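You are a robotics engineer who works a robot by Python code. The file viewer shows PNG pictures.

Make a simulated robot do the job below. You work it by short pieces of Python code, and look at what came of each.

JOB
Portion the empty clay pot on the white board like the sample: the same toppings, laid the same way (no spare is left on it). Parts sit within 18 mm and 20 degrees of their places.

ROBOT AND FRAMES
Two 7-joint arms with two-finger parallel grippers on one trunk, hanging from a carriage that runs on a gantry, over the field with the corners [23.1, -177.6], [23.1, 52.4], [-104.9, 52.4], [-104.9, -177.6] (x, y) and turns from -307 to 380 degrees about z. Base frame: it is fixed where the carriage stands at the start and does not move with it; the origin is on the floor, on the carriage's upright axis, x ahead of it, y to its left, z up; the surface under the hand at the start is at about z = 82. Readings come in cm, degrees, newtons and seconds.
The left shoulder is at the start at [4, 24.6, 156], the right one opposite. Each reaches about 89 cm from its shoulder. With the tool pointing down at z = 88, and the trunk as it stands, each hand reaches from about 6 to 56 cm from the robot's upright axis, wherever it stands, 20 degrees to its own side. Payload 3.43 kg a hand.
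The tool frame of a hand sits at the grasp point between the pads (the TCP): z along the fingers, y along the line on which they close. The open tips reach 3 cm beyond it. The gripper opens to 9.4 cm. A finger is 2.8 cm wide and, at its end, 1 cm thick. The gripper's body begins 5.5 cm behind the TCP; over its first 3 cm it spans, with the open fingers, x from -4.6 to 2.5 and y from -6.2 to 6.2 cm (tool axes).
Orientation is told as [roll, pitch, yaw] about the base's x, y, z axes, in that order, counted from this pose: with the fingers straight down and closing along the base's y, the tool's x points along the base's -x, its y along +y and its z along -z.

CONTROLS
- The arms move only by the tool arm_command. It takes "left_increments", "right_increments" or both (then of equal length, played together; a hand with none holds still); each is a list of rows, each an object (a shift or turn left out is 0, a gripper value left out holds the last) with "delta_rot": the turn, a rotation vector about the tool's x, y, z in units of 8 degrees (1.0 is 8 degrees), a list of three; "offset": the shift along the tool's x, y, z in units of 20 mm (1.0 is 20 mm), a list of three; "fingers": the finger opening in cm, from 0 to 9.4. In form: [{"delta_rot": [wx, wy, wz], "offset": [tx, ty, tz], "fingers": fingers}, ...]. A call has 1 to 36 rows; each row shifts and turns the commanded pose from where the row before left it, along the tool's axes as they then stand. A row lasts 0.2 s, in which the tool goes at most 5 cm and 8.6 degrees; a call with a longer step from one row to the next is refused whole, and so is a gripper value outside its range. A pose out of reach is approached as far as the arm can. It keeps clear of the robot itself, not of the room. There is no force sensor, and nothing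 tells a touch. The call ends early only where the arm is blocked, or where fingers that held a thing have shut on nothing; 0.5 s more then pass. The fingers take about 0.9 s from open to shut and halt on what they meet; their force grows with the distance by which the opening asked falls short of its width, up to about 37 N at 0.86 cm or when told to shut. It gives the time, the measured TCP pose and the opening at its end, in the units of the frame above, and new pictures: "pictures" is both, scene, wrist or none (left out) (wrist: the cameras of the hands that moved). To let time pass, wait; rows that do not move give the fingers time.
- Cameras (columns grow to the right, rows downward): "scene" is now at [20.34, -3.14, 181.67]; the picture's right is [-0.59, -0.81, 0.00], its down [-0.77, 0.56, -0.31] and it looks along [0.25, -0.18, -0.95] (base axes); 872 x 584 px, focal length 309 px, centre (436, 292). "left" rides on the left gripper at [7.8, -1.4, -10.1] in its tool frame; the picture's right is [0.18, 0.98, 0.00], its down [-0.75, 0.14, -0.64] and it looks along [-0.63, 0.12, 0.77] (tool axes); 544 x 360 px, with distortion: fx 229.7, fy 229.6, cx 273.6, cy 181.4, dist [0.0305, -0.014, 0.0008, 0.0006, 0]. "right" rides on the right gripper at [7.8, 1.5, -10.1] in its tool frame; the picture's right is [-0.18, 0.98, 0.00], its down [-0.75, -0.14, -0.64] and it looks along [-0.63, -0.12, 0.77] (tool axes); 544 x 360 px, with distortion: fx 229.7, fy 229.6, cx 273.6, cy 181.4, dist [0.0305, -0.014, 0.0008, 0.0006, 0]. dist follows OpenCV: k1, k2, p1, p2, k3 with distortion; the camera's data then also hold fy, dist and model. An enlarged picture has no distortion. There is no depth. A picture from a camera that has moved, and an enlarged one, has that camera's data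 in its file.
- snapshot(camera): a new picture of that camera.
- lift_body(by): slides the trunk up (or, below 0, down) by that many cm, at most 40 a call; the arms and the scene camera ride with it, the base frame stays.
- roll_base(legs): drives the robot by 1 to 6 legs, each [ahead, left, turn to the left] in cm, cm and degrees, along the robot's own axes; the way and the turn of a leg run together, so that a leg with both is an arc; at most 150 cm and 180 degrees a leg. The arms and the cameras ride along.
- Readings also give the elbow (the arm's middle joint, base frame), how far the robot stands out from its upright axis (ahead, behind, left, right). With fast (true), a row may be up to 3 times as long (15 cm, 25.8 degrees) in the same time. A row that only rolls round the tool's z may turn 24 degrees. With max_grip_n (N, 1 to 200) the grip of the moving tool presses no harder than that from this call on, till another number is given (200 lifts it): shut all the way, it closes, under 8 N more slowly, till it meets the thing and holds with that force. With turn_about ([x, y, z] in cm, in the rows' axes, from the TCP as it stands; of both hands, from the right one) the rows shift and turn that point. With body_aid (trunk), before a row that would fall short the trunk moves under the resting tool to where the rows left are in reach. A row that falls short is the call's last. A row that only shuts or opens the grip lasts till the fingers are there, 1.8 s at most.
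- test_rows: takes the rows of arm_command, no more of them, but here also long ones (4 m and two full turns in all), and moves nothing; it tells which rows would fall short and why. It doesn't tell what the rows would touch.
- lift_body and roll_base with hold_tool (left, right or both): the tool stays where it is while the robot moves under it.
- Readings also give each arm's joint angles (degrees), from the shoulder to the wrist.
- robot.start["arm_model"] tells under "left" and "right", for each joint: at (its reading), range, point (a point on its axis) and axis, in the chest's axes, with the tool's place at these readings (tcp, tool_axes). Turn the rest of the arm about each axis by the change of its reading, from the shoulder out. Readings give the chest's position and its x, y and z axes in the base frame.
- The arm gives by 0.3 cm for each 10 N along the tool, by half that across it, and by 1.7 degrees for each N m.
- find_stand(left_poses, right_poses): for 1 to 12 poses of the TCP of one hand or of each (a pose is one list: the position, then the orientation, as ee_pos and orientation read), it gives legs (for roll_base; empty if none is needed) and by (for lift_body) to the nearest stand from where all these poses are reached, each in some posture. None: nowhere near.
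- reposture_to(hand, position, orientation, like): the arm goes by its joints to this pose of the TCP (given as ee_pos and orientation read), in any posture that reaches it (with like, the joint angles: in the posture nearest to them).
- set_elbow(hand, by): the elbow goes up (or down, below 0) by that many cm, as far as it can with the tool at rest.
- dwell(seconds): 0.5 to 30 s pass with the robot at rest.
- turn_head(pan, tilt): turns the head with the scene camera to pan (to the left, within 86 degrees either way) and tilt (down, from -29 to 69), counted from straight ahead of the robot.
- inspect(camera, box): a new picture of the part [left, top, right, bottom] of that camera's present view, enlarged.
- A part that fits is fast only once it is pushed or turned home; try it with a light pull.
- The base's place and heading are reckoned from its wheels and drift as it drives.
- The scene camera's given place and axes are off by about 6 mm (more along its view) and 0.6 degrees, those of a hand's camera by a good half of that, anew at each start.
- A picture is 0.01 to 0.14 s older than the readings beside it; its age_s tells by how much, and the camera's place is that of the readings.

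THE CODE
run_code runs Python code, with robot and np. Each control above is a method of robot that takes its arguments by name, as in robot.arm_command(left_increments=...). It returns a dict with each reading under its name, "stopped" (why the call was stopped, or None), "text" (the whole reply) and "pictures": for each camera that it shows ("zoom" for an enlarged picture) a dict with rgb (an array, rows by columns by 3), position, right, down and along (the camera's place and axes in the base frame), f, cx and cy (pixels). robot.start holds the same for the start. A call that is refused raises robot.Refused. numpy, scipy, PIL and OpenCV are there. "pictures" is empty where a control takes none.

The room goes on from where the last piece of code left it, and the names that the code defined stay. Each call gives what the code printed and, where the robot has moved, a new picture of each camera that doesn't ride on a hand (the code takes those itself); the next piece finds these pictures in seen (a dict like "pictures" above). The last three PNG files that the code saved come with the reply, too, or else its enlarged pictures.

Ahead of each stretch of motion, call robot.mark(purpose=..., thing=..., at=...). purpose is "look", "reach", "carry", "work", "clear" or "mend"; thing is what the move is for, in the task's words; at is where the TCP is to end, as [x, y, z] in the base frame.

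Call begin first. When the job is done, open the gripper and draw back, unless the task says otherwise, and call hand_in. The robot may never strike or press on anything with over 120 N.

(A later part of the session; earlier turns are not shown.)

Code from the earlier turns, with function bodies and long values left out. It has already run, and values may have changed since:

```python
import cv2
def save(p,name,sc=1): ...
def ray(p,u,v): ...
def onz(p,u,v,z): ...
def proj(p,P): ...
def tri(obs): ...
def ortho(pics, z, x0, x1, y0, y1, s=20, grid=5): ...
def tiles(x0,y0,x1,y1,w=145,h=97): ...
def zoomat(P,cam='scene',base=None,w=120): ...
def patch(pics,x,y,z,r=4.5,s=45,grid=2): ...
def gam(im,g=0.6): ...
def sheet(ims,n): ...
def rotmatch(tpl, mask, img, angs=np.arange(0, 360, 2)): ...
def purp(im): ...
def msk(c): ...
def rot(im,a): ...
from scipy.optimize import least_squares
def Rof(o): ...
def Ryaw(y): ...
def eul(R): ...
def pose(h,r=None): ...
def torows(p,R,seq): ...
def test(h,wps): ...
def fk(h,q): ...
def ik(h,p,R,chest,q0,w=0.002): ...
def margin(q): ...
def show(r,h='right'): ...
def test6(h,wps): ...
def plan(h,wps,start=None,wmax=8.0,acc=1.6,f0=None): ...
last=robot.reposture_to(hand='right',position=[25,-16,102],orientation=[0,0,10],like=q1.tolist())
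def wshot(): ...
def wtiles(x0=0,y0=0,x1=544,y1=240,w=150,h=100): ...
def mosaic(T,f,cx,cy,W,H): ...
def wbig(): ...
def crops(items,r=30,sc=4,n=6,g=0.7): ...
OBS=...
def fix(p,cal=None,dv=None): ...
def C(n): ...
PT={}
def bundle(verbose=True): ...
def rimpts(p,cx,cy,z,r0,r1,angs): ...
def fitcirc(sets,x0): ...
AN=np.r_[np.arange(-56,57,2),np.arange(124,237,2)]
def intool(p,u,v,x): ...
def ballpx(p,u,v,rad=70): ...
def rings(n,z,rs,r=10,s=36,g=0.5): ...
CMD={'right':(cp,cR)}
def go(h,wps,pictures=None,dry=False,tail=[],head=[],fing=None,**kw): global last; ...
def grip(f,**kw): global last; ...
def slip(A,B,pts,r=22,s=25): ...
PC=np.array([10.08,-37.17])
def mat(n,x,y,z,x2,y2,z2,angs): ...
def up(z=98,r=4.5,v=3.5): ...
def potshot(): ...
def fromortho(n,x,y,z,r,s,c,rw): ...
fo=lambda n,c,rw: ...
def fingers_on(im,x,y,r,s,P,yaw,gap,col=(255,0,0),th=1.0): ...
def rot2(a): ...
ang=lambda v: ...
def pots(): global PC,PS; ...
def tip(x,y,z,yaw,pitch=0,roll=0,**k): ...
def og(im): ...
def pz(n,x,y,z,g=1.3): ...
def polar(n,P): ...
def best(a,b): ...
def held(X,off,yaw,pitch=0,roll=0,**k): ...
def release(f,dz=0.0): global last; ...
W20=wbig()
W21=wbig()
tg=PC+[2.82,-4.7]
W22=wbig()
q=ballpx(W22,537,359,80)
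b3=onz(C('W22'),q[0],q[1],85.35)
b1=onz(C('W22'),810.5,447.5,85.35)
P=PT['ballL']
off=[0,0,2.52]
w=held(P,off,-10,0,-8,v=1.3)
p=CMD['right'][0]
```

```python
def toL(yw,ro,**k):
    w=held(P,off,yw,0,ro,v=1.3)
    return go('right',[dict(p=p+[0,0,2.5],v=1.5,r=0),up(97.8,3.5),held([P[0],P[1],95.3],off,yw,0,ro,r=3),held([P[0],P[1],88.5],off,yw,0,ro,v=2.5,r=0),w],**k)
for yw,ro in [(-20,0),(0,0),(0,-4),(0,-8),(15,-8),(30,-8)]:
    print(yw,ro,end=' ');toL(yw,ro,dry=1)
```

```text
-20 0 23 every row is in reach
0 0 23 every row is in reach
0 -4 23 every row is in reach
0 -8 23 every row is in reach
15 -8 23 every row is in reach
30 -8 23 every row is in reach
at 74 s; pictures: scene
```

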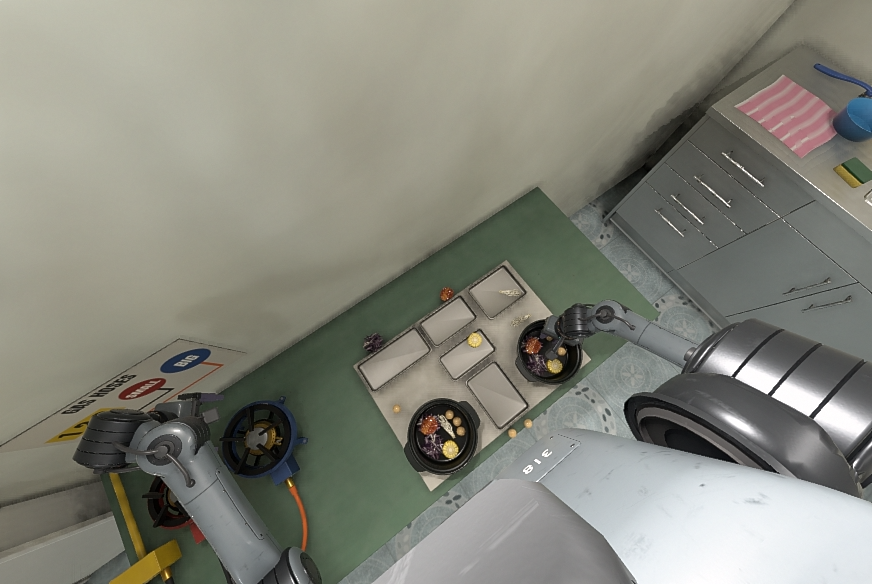

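```python
off=[0,0,2.55]
robot.mark(purpose='reach',thing='third ball',at=held(P,off,8,0,-7)['p'].tolist())
toL(8,-7,fing={0.5:3.4},tail=[{'fingers':0}],max_grip_n=8)
W23=wbig();save(gam(W23['rgb'],0.8),'a.png')
```

```text
stopped: None t 80.3 [23.01, 9.21, 86.75] [-6.9, -0.2, 7.9] gap 2.27 [18.0, -7.7, -77.0, 51.5, -33.5, -65.9, 98.2] elbow [15.03, -17.34, 124.4] chest [-0.03, -0.14, 156.01]
rows 24 aim [23.08  9.22 86.74] [-7.  0.  8.] off [-0.07 -0.01  0.01] [ 0.13 -0.18 -0.1 ]
at 80 s; pictures: scene, a.png
```

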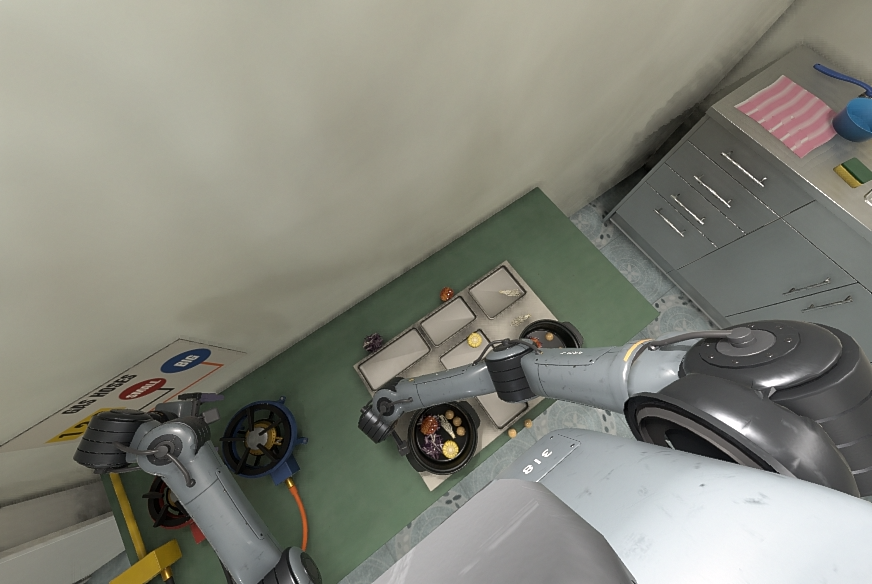

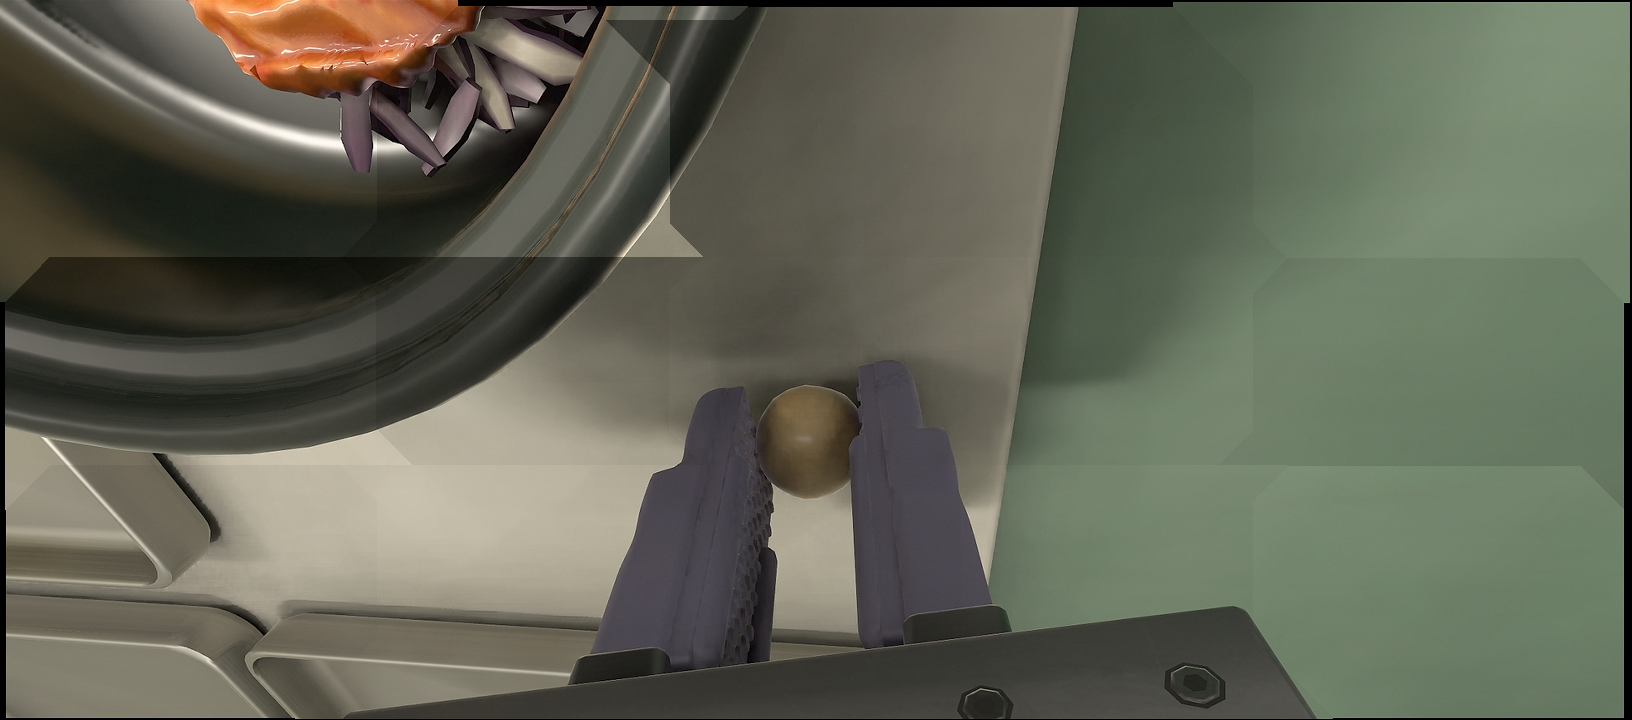

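```python
tg=PC+[0.04,-5.08]
robot.mark(purpose='carry',thing='third ball into the clay pot',at=held([*tg,85.33],off,0,0,-7)['p'].tolist())
go('right',[up(97.8,3.5),held([tg[0],tg[1]+0.6,95.3],off,0,0,-7,r=3),held([tg[0],tg[1]+0.1,88.3],off,0,0,-7,v=2.3)])
W24=wbig();save(gam(W24['rgb'],0.7),'a.png')
im=rings('W24',85.35,[7.6],r=9,s=45,g=0.6);save(fingers_on(im,PC[0],PC[1],9,45,tg,0,2.65),'b.png')
```

```text
stopped: None t 84.7 [10.04, -41.76, 90.8] [-7.0, 0.3, 0.0] gap 2.26 [-21.8, 66.4, -50.5, 101.3, -17.0, -39.6, 84.0] elbow [0.13, -54.74, 140.33] chest [-0.03, -0.14, 155.99]
rows 20 aim [ 10.09 -41.8   90.83] [-7.  0.  0.] off [-0.05  0.04 -0.03] [-0.   0.3  0. ]
at 85 s; pictures: scene, a.png, b.png
```

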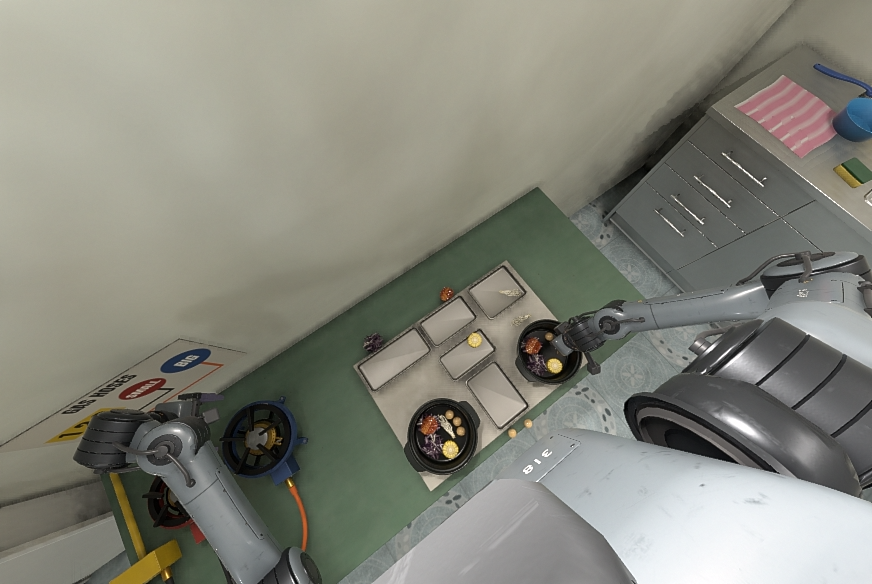

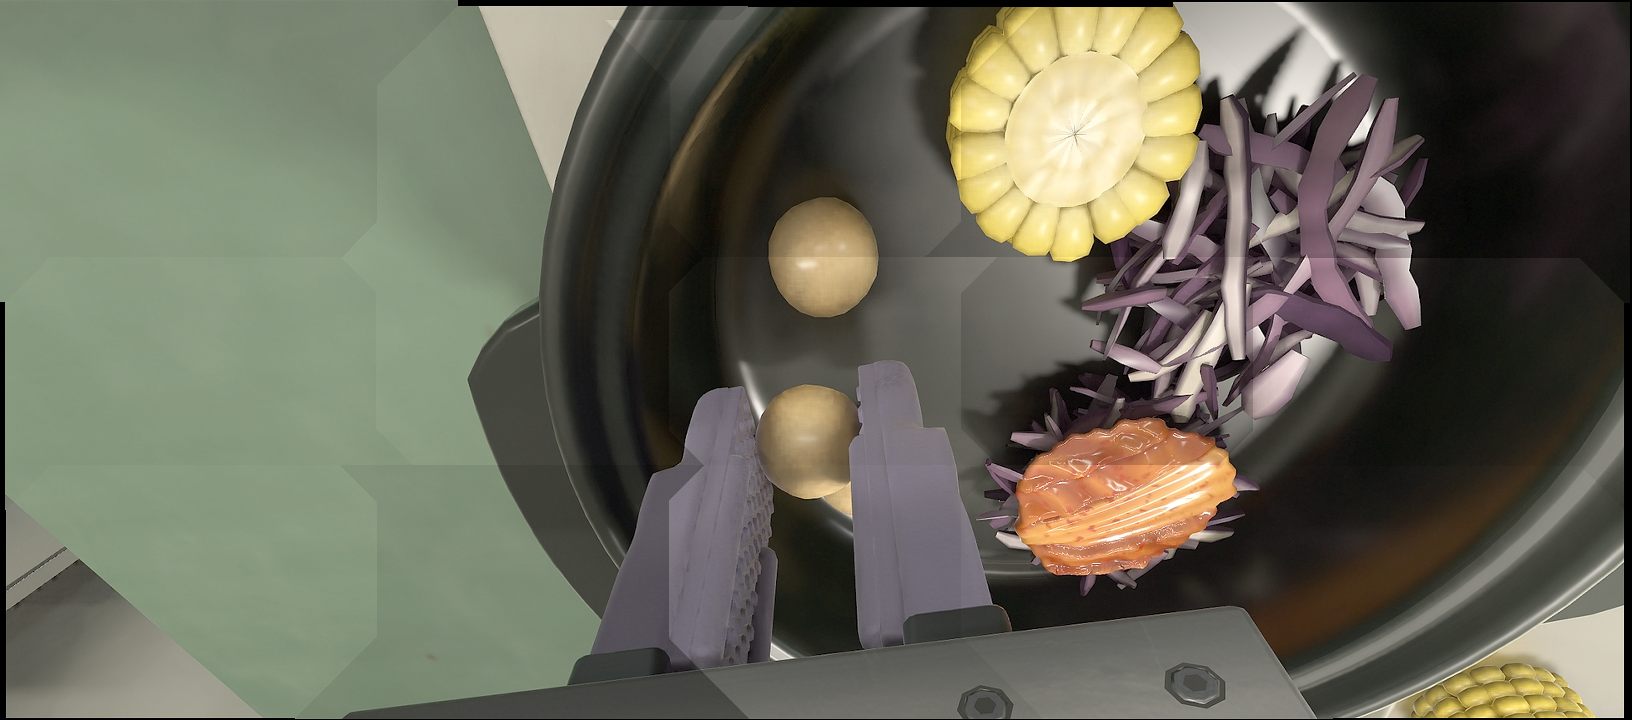

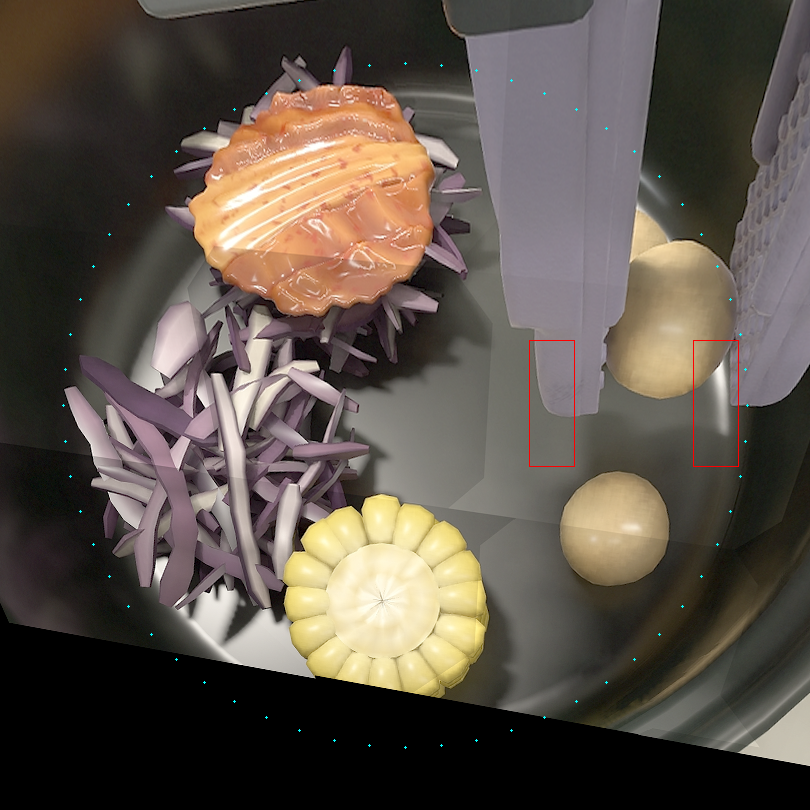

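```python
w=held([tg[0]+0.04,tg[1],85.33],off,0,0,-7,v=1.1)
robot.mark(purpose='carry',thing='third ball into the clay pot',at=w['p'].tolist())
go('right',[w],tail=[{},{'fingers':2.7}])
W25=wbig();save(gam(W25['rgb'],0.7),'a.png')
def wh(im): 
    f=im.astype(np.float32).mean(2);return cv2.GaussianBlur(f,(0,0),1.0)
root=tri([(C('SM'),1023,357.5),(C('W1'),90,141)])[0];print(root,PT['enokiBtip'],ang(PT['enokiBtip']-root))
sr=onz(C('SM'),602,1032,84.85);st=onz(C('SM'),514,910,84.55);print(sr[:2]-PS,st[:2]-PS,ang(st-sr))
save(crops([('SM',1023,357.5),('W1',90,141),('SM',602,1032),('SM',514,910)],n=4),'b.png')
```

```text
stopped: None t 86.4 [9.97, -42.02, 87.87] [-7.0, 0.3, 0.0] gap 2.65 [-20.2, 61.8, -51.3, 94.8, -15.6, -37.8, 80.4] elbow [-0.58, -53.19, 138.14] chest [-0.03, -0.14, 155.99]
rows 6 aim [ 10.13 -41.9   87.86] [-7.  0.  0.] off [-0.16 -0.12  0.01] [-0.   0.3  0. ]
[ 21.51438826 -42.38808004  83.78692803] [ 22.71644829 -35.00796149  83.42482258] 80.74900618237267
[-3.11824438 -2.11839545] [ 4.31893348 -1.84390156] 2.113732624701474
at 86 s; pictures: scene, a.png, b.png
```

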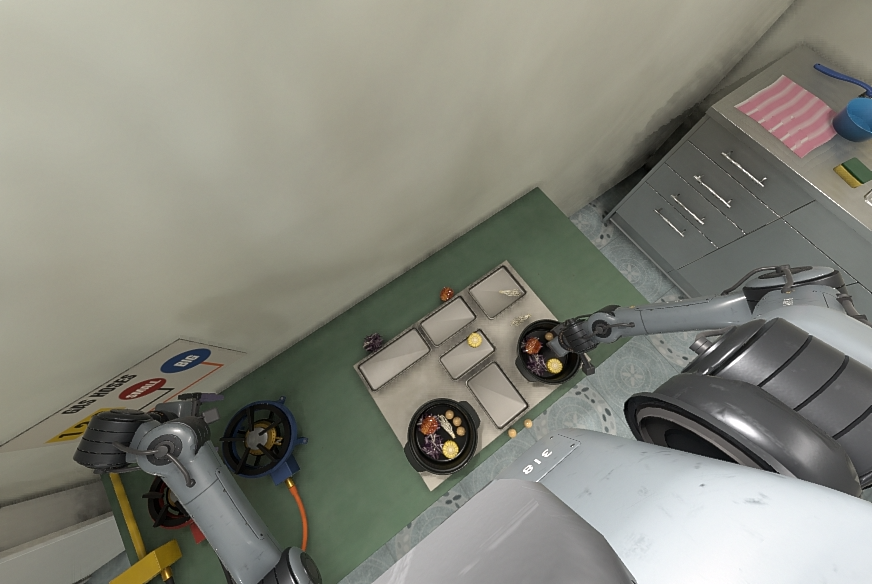

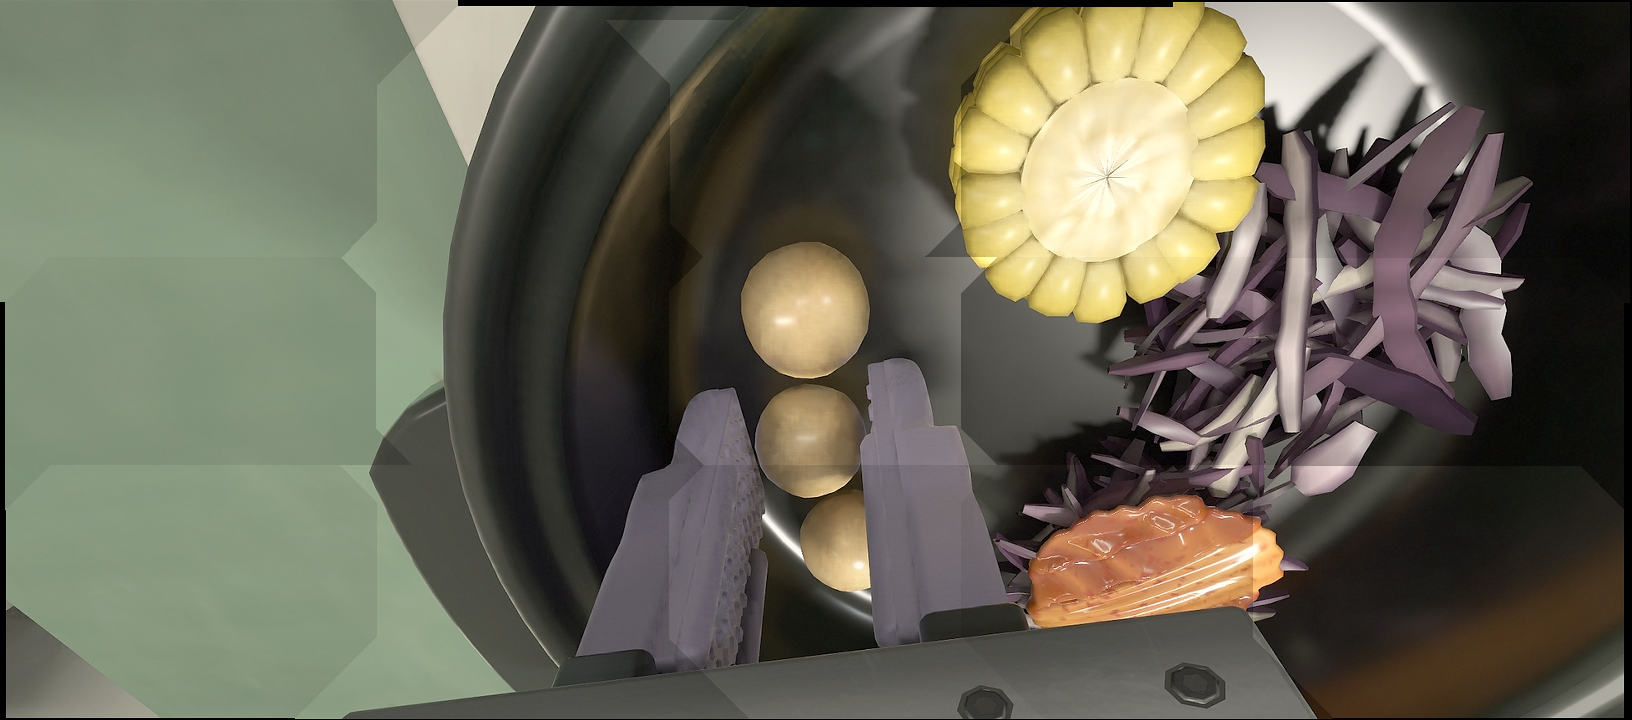

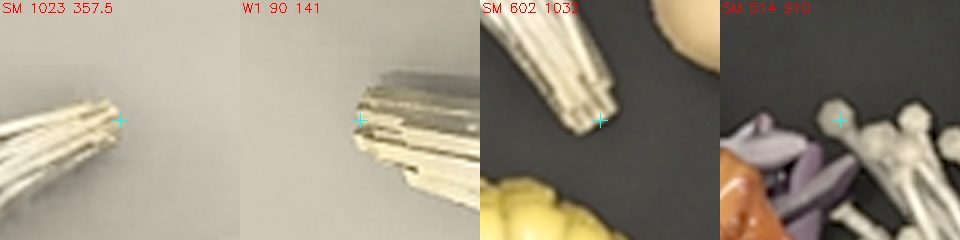

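```python
G=root[:2]+rot2(79)@[3.2,-0.1]
w=tip(*G,83.48,79,0,5,v=1.2);ax=-w['R'][:,2]
robot.mark(purpose='reach',thing='enoki bunch',at=w['p'].tolist())
p,R=CMD['right']
go('right',[dict(p=p-2.5*R[:,2],v=1.4,r=0),dict(p=p-9.8*R[:,2],v=3.5,r=3),dict(p=w['p']+11.5*ax,R=Rof([5,0,74]),r=2.5),dict(p=w['p']+7*ax,R=w['R'],v=2.2,r=0),dict(p=w['p']+3*ax,v=2,r=0),w],tail=[{'fingers':0}],max_grip_n=8)
W26=wbig();save(gam(W26['rgb'],0.8),'a.png')
SP5=potshot();save(rings('SP5',85.35,[7],r=11,s=40,g=0.7),'b.png')
```

```text
stopped: None t 92.5 [22.55, -39.13, 86.67] [4.9, 0.1, 79.3] gap 1.47 [3.1, 53.1, -53.4, 80.2, -42.0, -28.7, 8.5] elbow [7.29, -49.91, 133.79] chest [-0.03, -0.14, 155.99]
rows 23 aim [ 22.48 -39.32  86.47] [ 5.  0. 79.] off [0.07 0.19 0.2 ] [-0.12 -0.08  0.3 ]
at 93 s; pictures: scene, a.png, b.png
```

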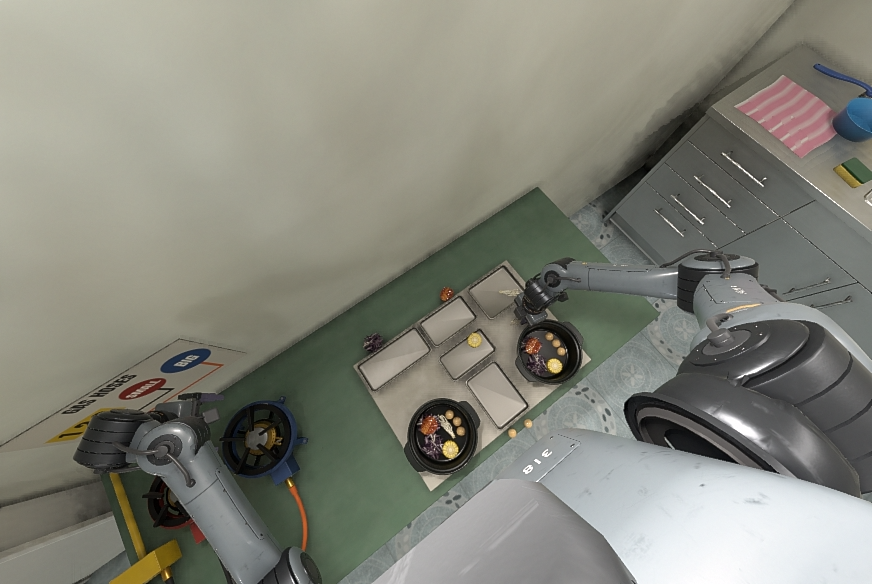

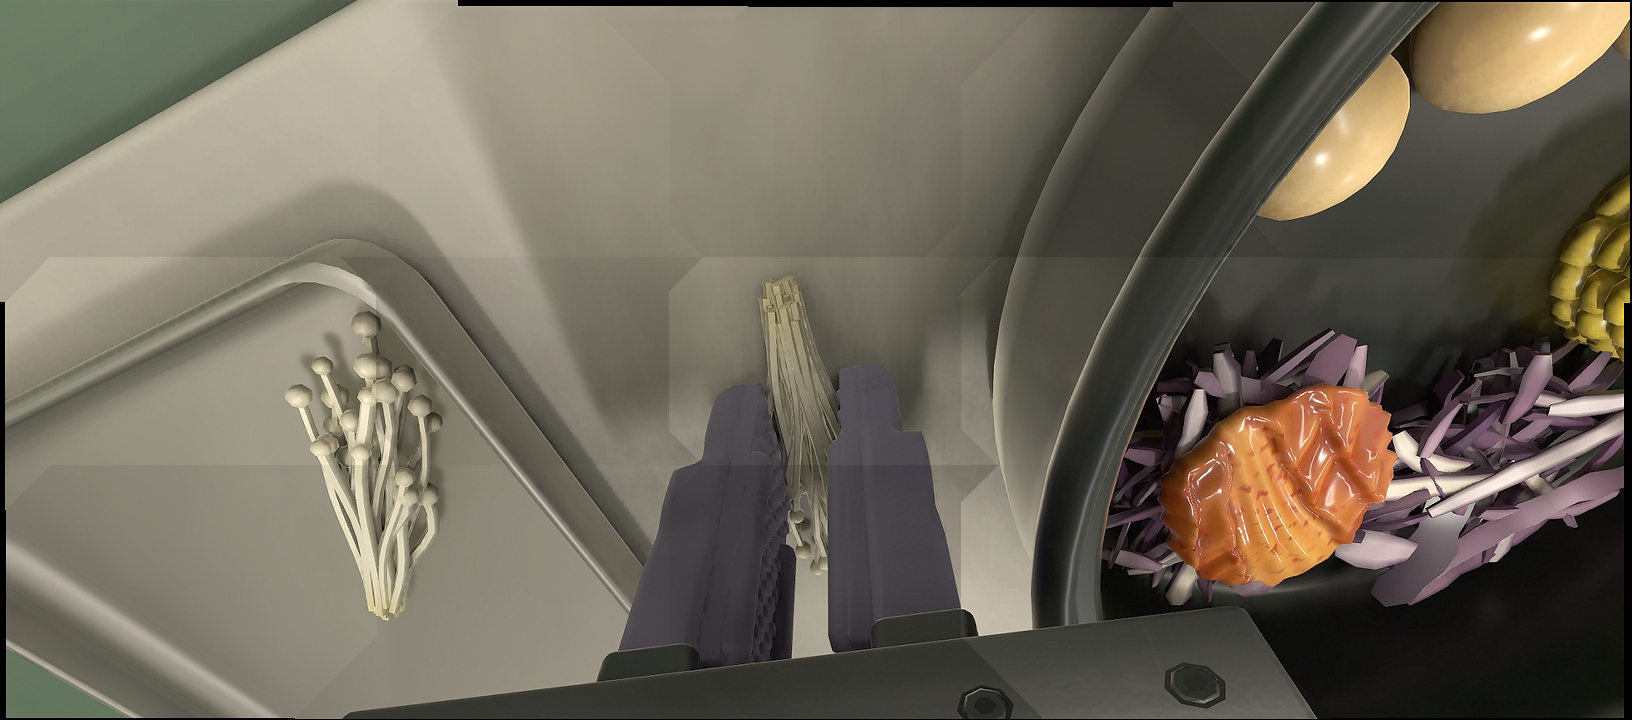

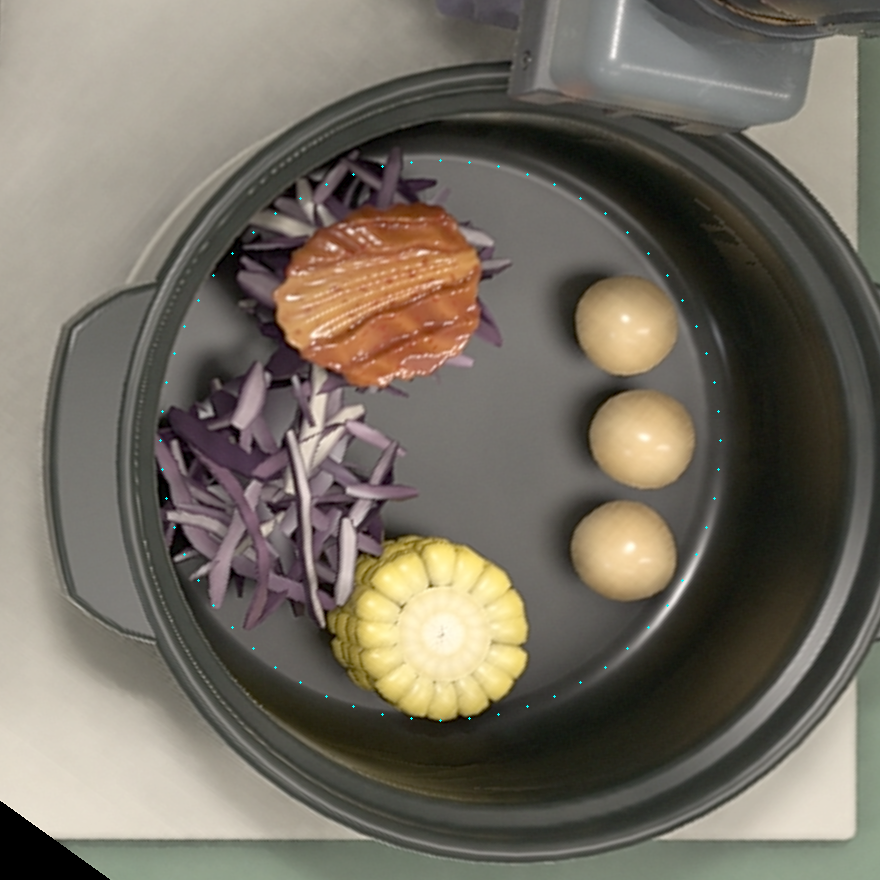

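```python
r_=onz(C('W26'),781,290,83.79);t_=onz(C('W26'),820,566,83.42);mp,mR=W26['tcp'];tp=mp+3*mR[:,2]
print(r_,t_,ang(t_-r_),'root from finger tips',rot2(-79.3)@(r_-tp)[:2],rot2(-79.3)@(t_-tp)[:2])
back=-(rot2(-79.3)@(r_-tp)[:2])[0]
balls=[]
for c,rw in [(627,325),(642,439),(624,550)]:
    _,u,v=fromortho('SP5',PC[0],PC[1],85.35,11,40,c,rw);q=ballpx(SP5,u,v,27);balls.append(onz(C('SP5'),q[0],q[1],85.35)[:2]-PC)
corn=onz(C('W24'),1075,134,86.75)[:2]-PC;print(np.round(balls,2),corn)
def bd(c,x,y,a,x0,x1,y0,y1):
    q=rot2(-a)@(np.array(c)-[x,y]);return np.hypot(max(x0-q[0],0,q[0]-x1),max(y0-q[1],0,q[1]-y1))
obs=[(b,1.16) for b in balls]+[(corn,2.06),([4.0,1.82],2.58)]
def marg(x,y,a): return [round(min(bd(c,x,y,a,-1.4,1.4,-1.93,1.93),bd(c,x,y,a,-back,7.6-back,-0.8,0.8))-r,2) for c,r in obs]
cand=sorted([(min(min(marg(x,y,a)),0.2)-0.1*np.hypot(x-back+3.12,y+2.12),x,y,a) for x in np.arange(0,0.8,0.05) for y in np.arange(-2.1,-1.4,0.05) for a in (-3,-2,-1,0,1,2)],reverse=True)[:3]
for c in cand: print(np.round(c,2),marg(*c[1:]))
```

```text
[ 21.72502639 -42.36303997  83.79      ] [ 23.70204261 -35.22813463  83.42      ] 74.51243987761563 root from finger tips [-3.32477966 -0.04588873] [ 4.05313555 -0.66381645]
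[[ 2.88 -4.61]
 [ 0.04 -5.02]
 [-2.76 -4.58]] [-4.63054137  0.31767687]
[ 0.09  0.45 -1.8   0.  ] [np.float64(0.19), np.float64(0.13), np.float64(0.82), np.float64(0.14), np.float64(0.15)]
[ 0.09  0.45 -1.75  1.  ] [np.float64(0.22), np.float64(0.17), np.float64(0.81), np.float64(0.13), np.float64(0.13)]
[ 0.08  0.4  -1.8   1.  ] [np.float64(0.22), np.float64(0.12), np.float64(0.76), np.float64(0.12), np.float64(0.18)]
at 93 s; pictures: none, as the robot has not moved
```

```python
tg=PC+[0.4,-1.78];p,R=CMD['right']
robot.mark(purpose='carry',thing='enoki bunch into the clay pot',at=[tg[0],tg[1],87.8])
go('right',[dict(p=p-10.5*R[:,2],v=3,r=2),tip(*tg,93.5,0,r=1.5),tip(*tg,87.6,0,v=2.2)])
W27=wbig();save(gam(W27['rgb'],0.7),'a.png');print(slip(W26,W27,[(781,300),(800,380)]))
im=rings('W27',85.35,[7.6],r=9,s=45,g=0.6);save(fingers_on(im,PC[0],PC[1],9,45,tg,0,1.85),'b.png')
```

```text
stopped: None t 96.8 [10.41, -38.98, 90.55] [0.0, -0.2, 0.3] gap 1.47 [-23.0, 65.3, -48.0, 101.4, -18.7, -33.5, 83.4] elbow [-0.15, -54.53, 140.11] chest [-0.03, -0.14, 155.95]
rows 19 aim [ 10.45 -38.91  90.6 ] [0. 0. 0.] off [-0.04 -0.07 -0.05] [ 0.  -0.2  0.3]
[(0.0, 0.0, 0.72), (0.0, 0.3, 0.89)]
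at 97 s; pictures: scene, a.png, b.png
```

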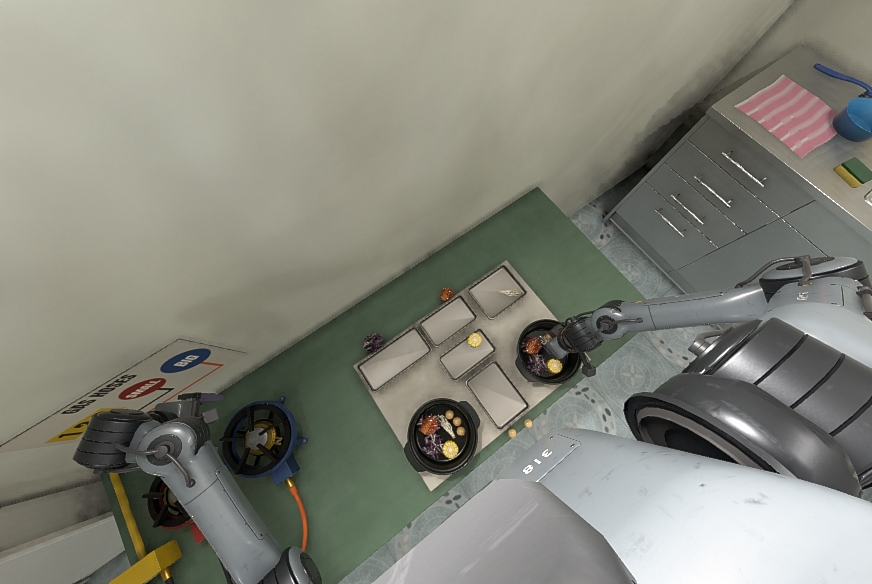

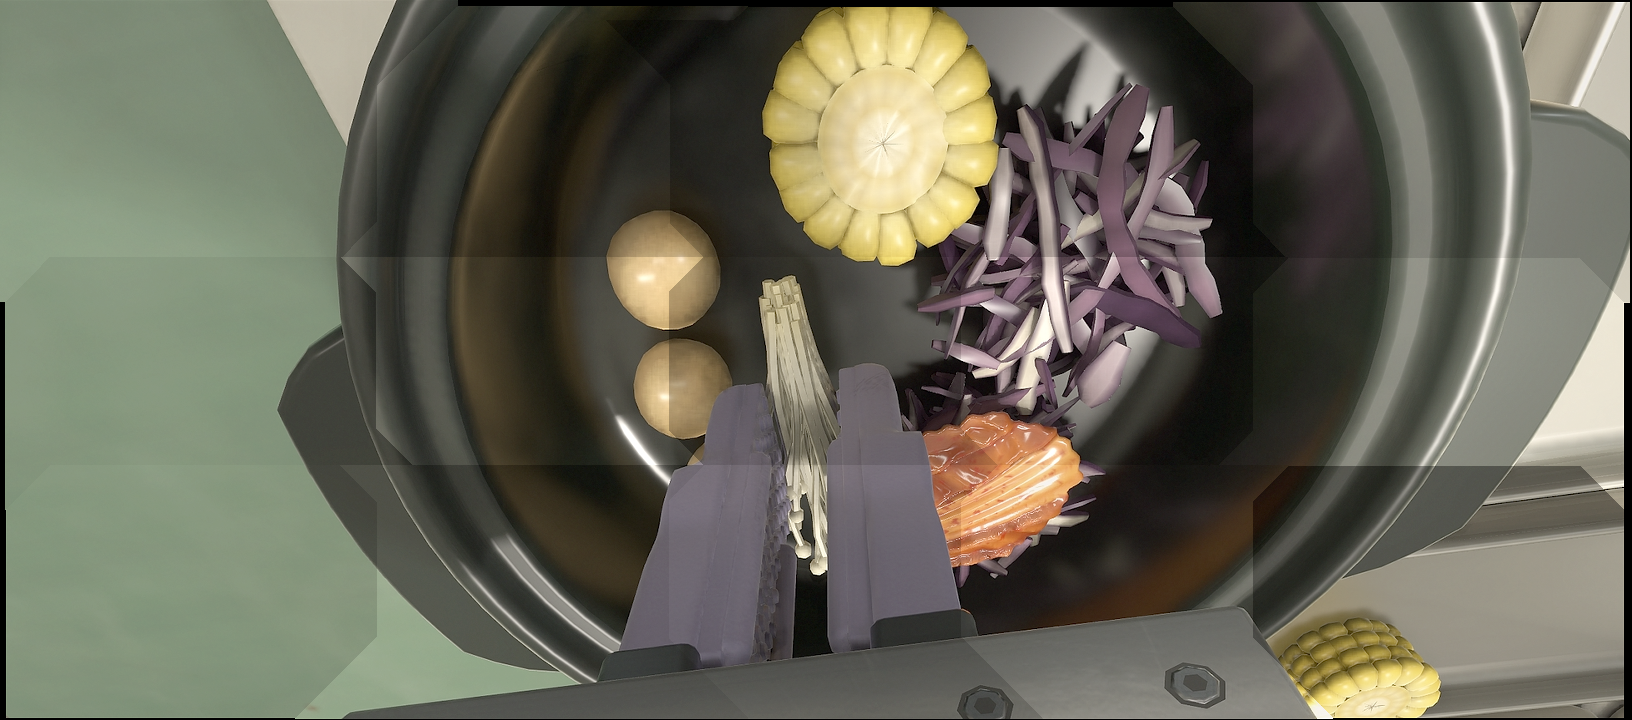

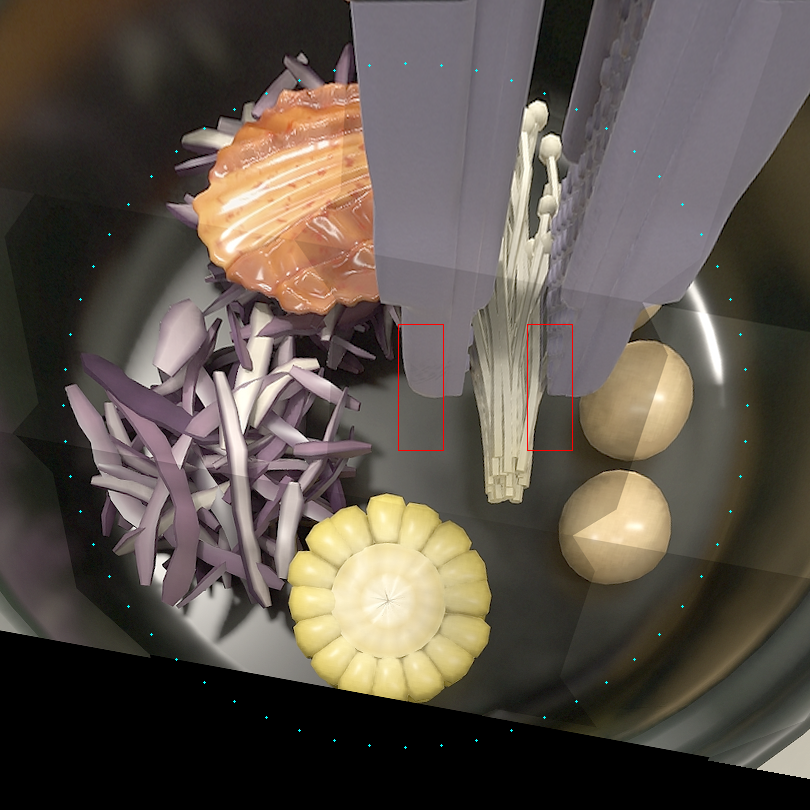

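```python
robot.mark(purpose='carry',thing='enoki bunch into the clay pot',at=[tg[0],tg[1],87.75])
go('right',[tip(*tg,84.75,0,v=1.0)],tail=[{},{'fingers':1.9}])
W28=wbig();save(gam(W28['rgb'],0.7),'a.png');print(slip(W27,W28,[(781,300),(800,380),(805,520)]))
```

```text
stopped: None t 98.4 [10.54, -38.93, 87.69] [0.0, -0.1, 0.4] gap 1.84 [-21.1, 60.7, -48.8, 95.2, -18.1, -32.1, 80.0] elbow [-0.91, -53.11, 137.92] chest [-0.03, -0.14, 155.95]
rows 6 aim [ 10.45 -38.91  87.75] [0. 0. 0.] off [ 0.09 -0.02 -0.06] [ 0.  -0.1  0.4]
[(-0.7, -1.7, 0.74), (-1.0, 0.0, 0.84), (-1.0, -4.7, 0.85)]
at 98 s; pictures: scene, a.png
```

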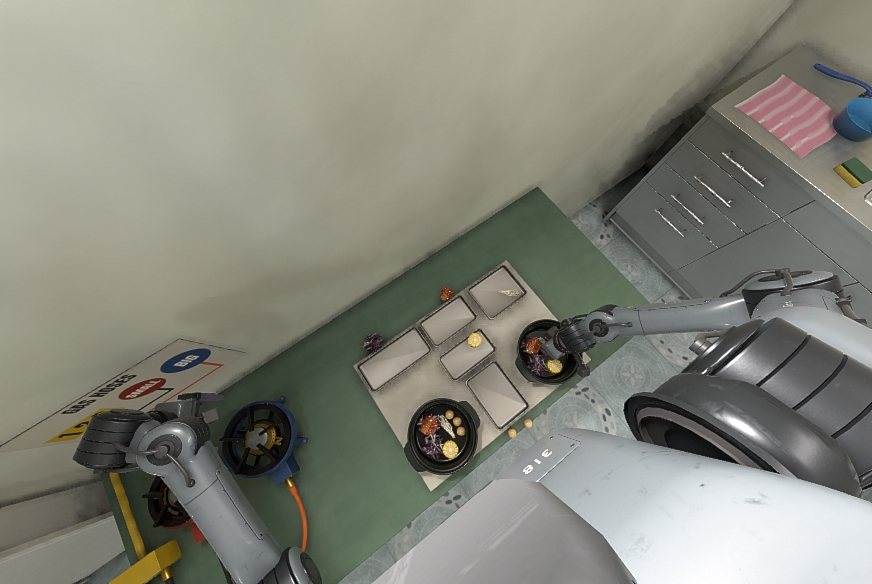

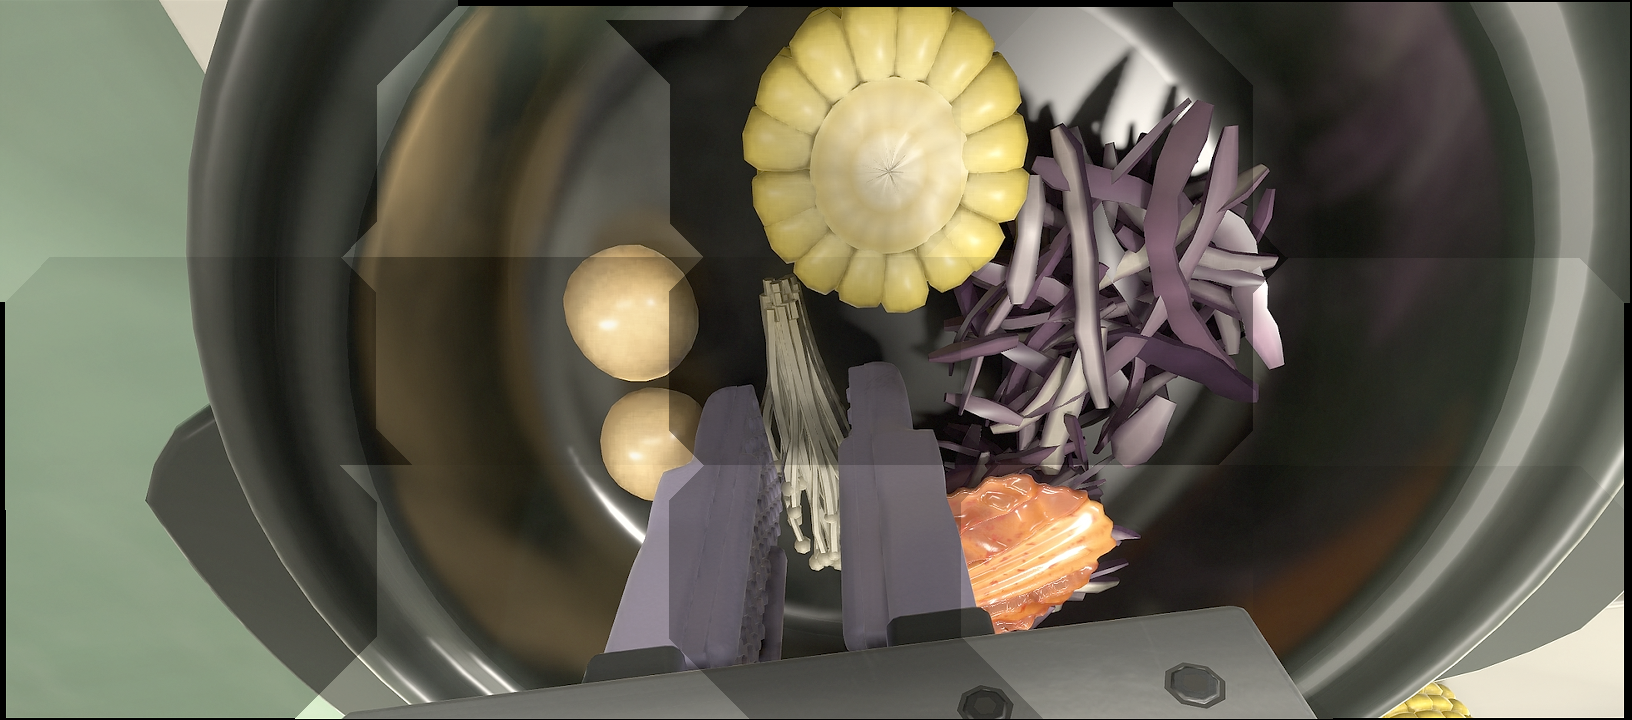

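```python
p,R=CMD['right']
robot.mark(purpose='clear',thing='portioned clay pot',at=[22,-50,104])
go('right',[dict(p=p+[0,0,3],v=1.4,r=0),up(99,4),dict(p=[22,-50,104])],fing={0.6:9.4})
SF=mosaic(tiles(340,240,620,510),309.4*5.5,(436-345)*5.5,(292-250)*5.5,1430,1380)
def rimc(n,c):
    uv=rimpts(C(n),c[0],c[1],90.22,8.8,10.1,AN);Q=np.array([onz(C(n),u,v,90.22)[:2] for u,v in uv])
    return least_squares(lambda x:np.hypot(*(Q-x[:2]).T)-x[2],[*c,9.5],loss='soft_l1',f_scale=0.04).x
pc,ps=rimc('SF',PC),rimc('SF',PS);print('pots',pc.round(2),ps.round(2),'before',rimc('SM',PC).round(2),rimc('SM',PS).round(2))
gray=lambda im:cv2.GaussianBlur(np.sqrt(im[...,0].astype(np.float32)),(0,0),1.3)
for name,(x,y),z,r,turn in [('bare heap',(-1.16,3.82),85.7,2.3,1),('heap under kimchi',(4.07,1.82),85.7,3.2,1),('kimchi',(3.85,1.9),86.7,2.5,1),('corn',(-4.76,0.59),86.6,2.0,1),('enoki',(0.7,-2.13),85.0,3.9,1),('ball1',(2.69,-4.65),85.35,1.45,0),('ball2',(-0.04,-5.32),85.35,1.45,0),('ball3',(-2.77,-4.66),85.35,1.45,0)]:
    s=30;t=patch([C('SF')],ps[0]+x,ps[1]+y,z,r=r+0.001,s=s,grid=0);im=patch([C('SF')],pc[0]+x,pc[1]+y,z,r=r+1.001,s=s,grid=0)
    h,w_=t.shape[:2];yy,xx=np.mgrid[:h,:w_];rr=np.hypot(xx-w_/2,yy-h/2)/s;m=rr<r
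    if name=='enoki': m&=abs(xx-w_/2)<1.0*s
    if 'under' in name: m&=rr>2.55
    b=rotmatch(gray(t),m.astype(np.float32),gray(im),np.arange(-24,25) if turn else [0])[0]
    print('%-18s off by %.1f mm, %d deg (match %.2f)'%(name,10*np.hypot(b[2],b[3])/s,-b[1],b[0]))
save(gam(sheet([patch([C('SF')],c[0],c[1],85.7,r=11,s=34,grid=0) for c in (ps,pc)],2),0.8),'a.png')
save(sheet([ortho([C(n)],83.5,-6,52,-53,16,s=11,grid=0) for n in ('SM','SF')],2),'b.png')
```

```text
stopped: None t 101.0 [22.08, -49.95, 104.12] [0.1, -0.1, 0.2] gap 9.41 [-17.8, 88.6, -35.2, 108.3, -38.6, -15.7, 100.6] elbow [5.77, -58.53, 152.73] chest [-0.03, -0.14, 155.95]
rows 11 aim [ 22. -50. 104.] [0. 0. 0.] off [0.08 0.05 0.12] [ 0.1 -0.1  0.2]
pots [ 10.05 -37.1    9.53] [10.09  1.81  9.52] before [ 10.05 -37.11   9.53] [10.09  1.81  9.52]
bare heap          off by 1.8 mm, 0 deg (match 0.74)
heap under kimchi  off by 1.4 mm, 13 deg (match 0.50)
kimchi             off by 2.4 mm, 0 deg (match 0.86)
corn               off by 2.1 mm, 1 deg (match 0.95)
enoki              off by 4.2 mm, -1 deg (match 0.73)
ball1              off by 1.9 mm, 0 deg (match 0.94)
ball2              off by 1.4 mm, 0 deg (match 0.95)
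ball3              off by 0.5 mm, 0 deg (match 0.95)
at 101 s; pictures: scene, a.png, b.png
```

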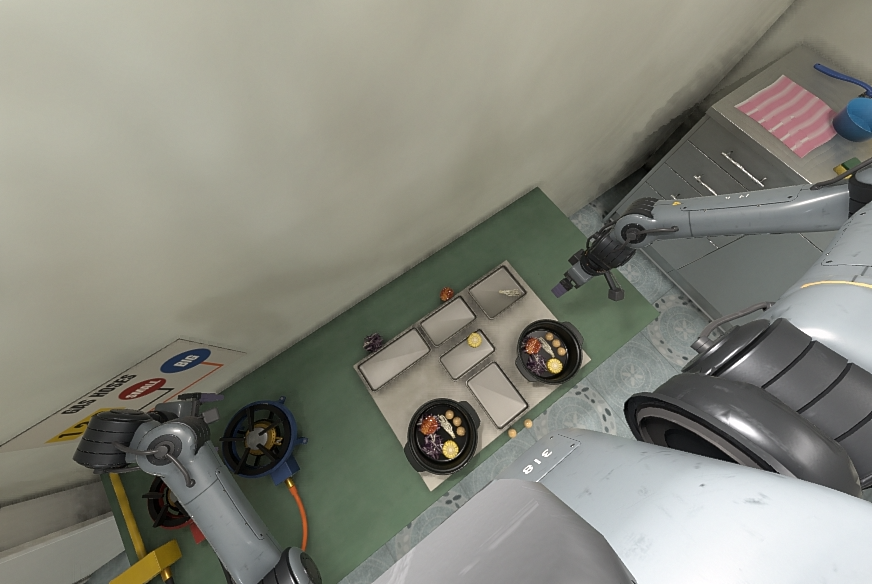

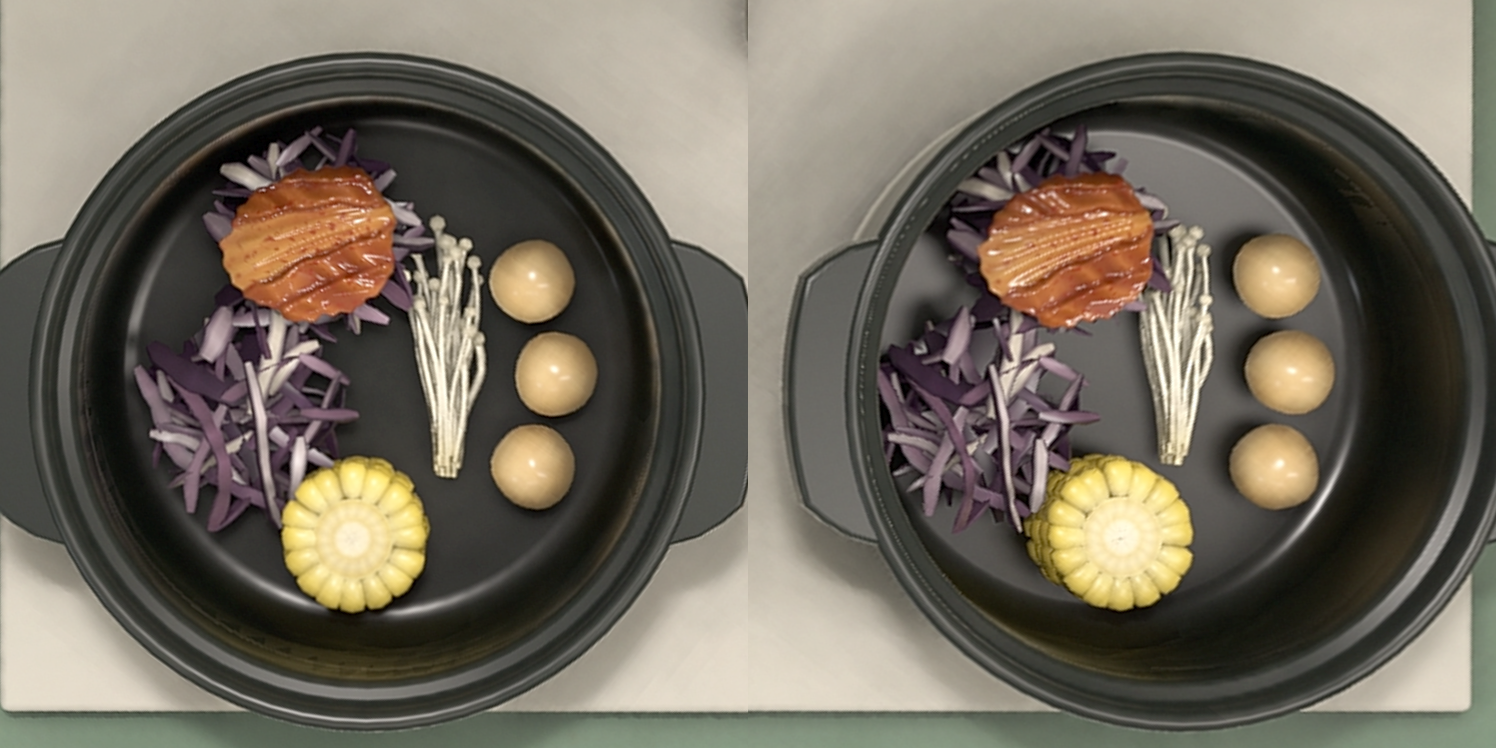

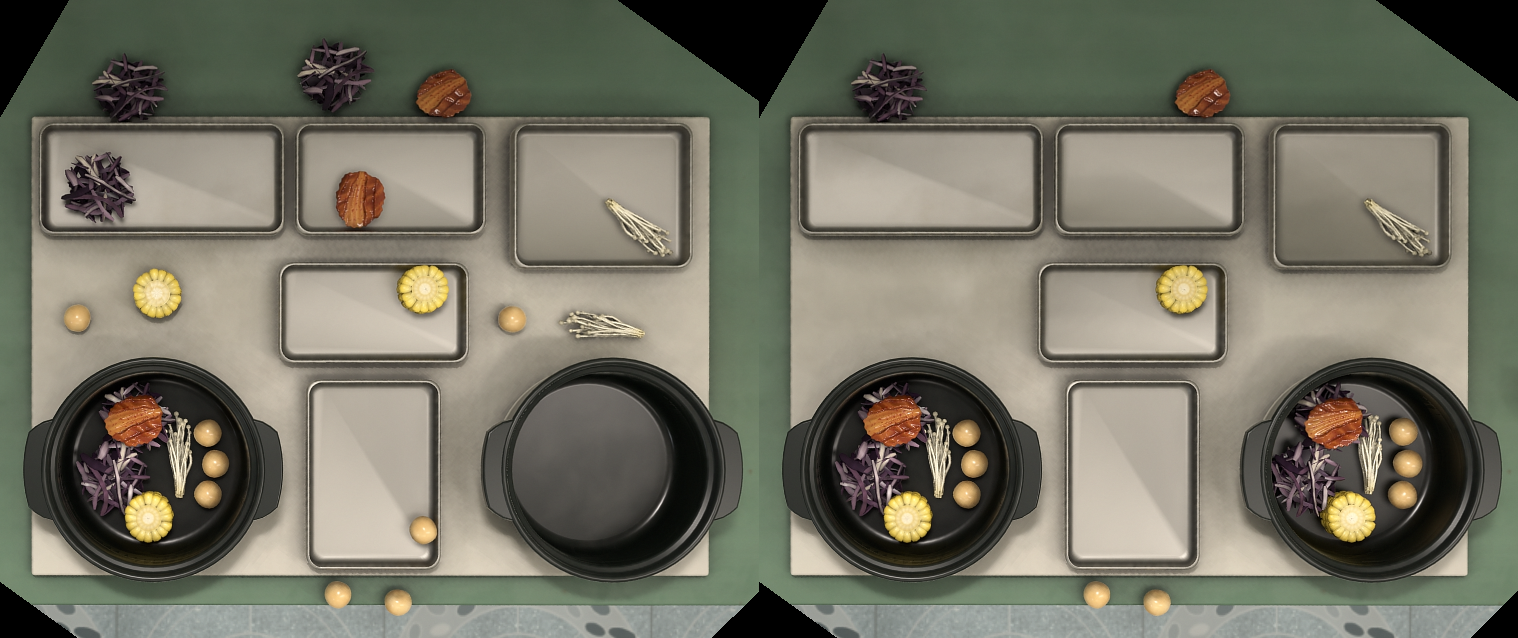

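Request:
hand_in()

```text
Handed in.
```

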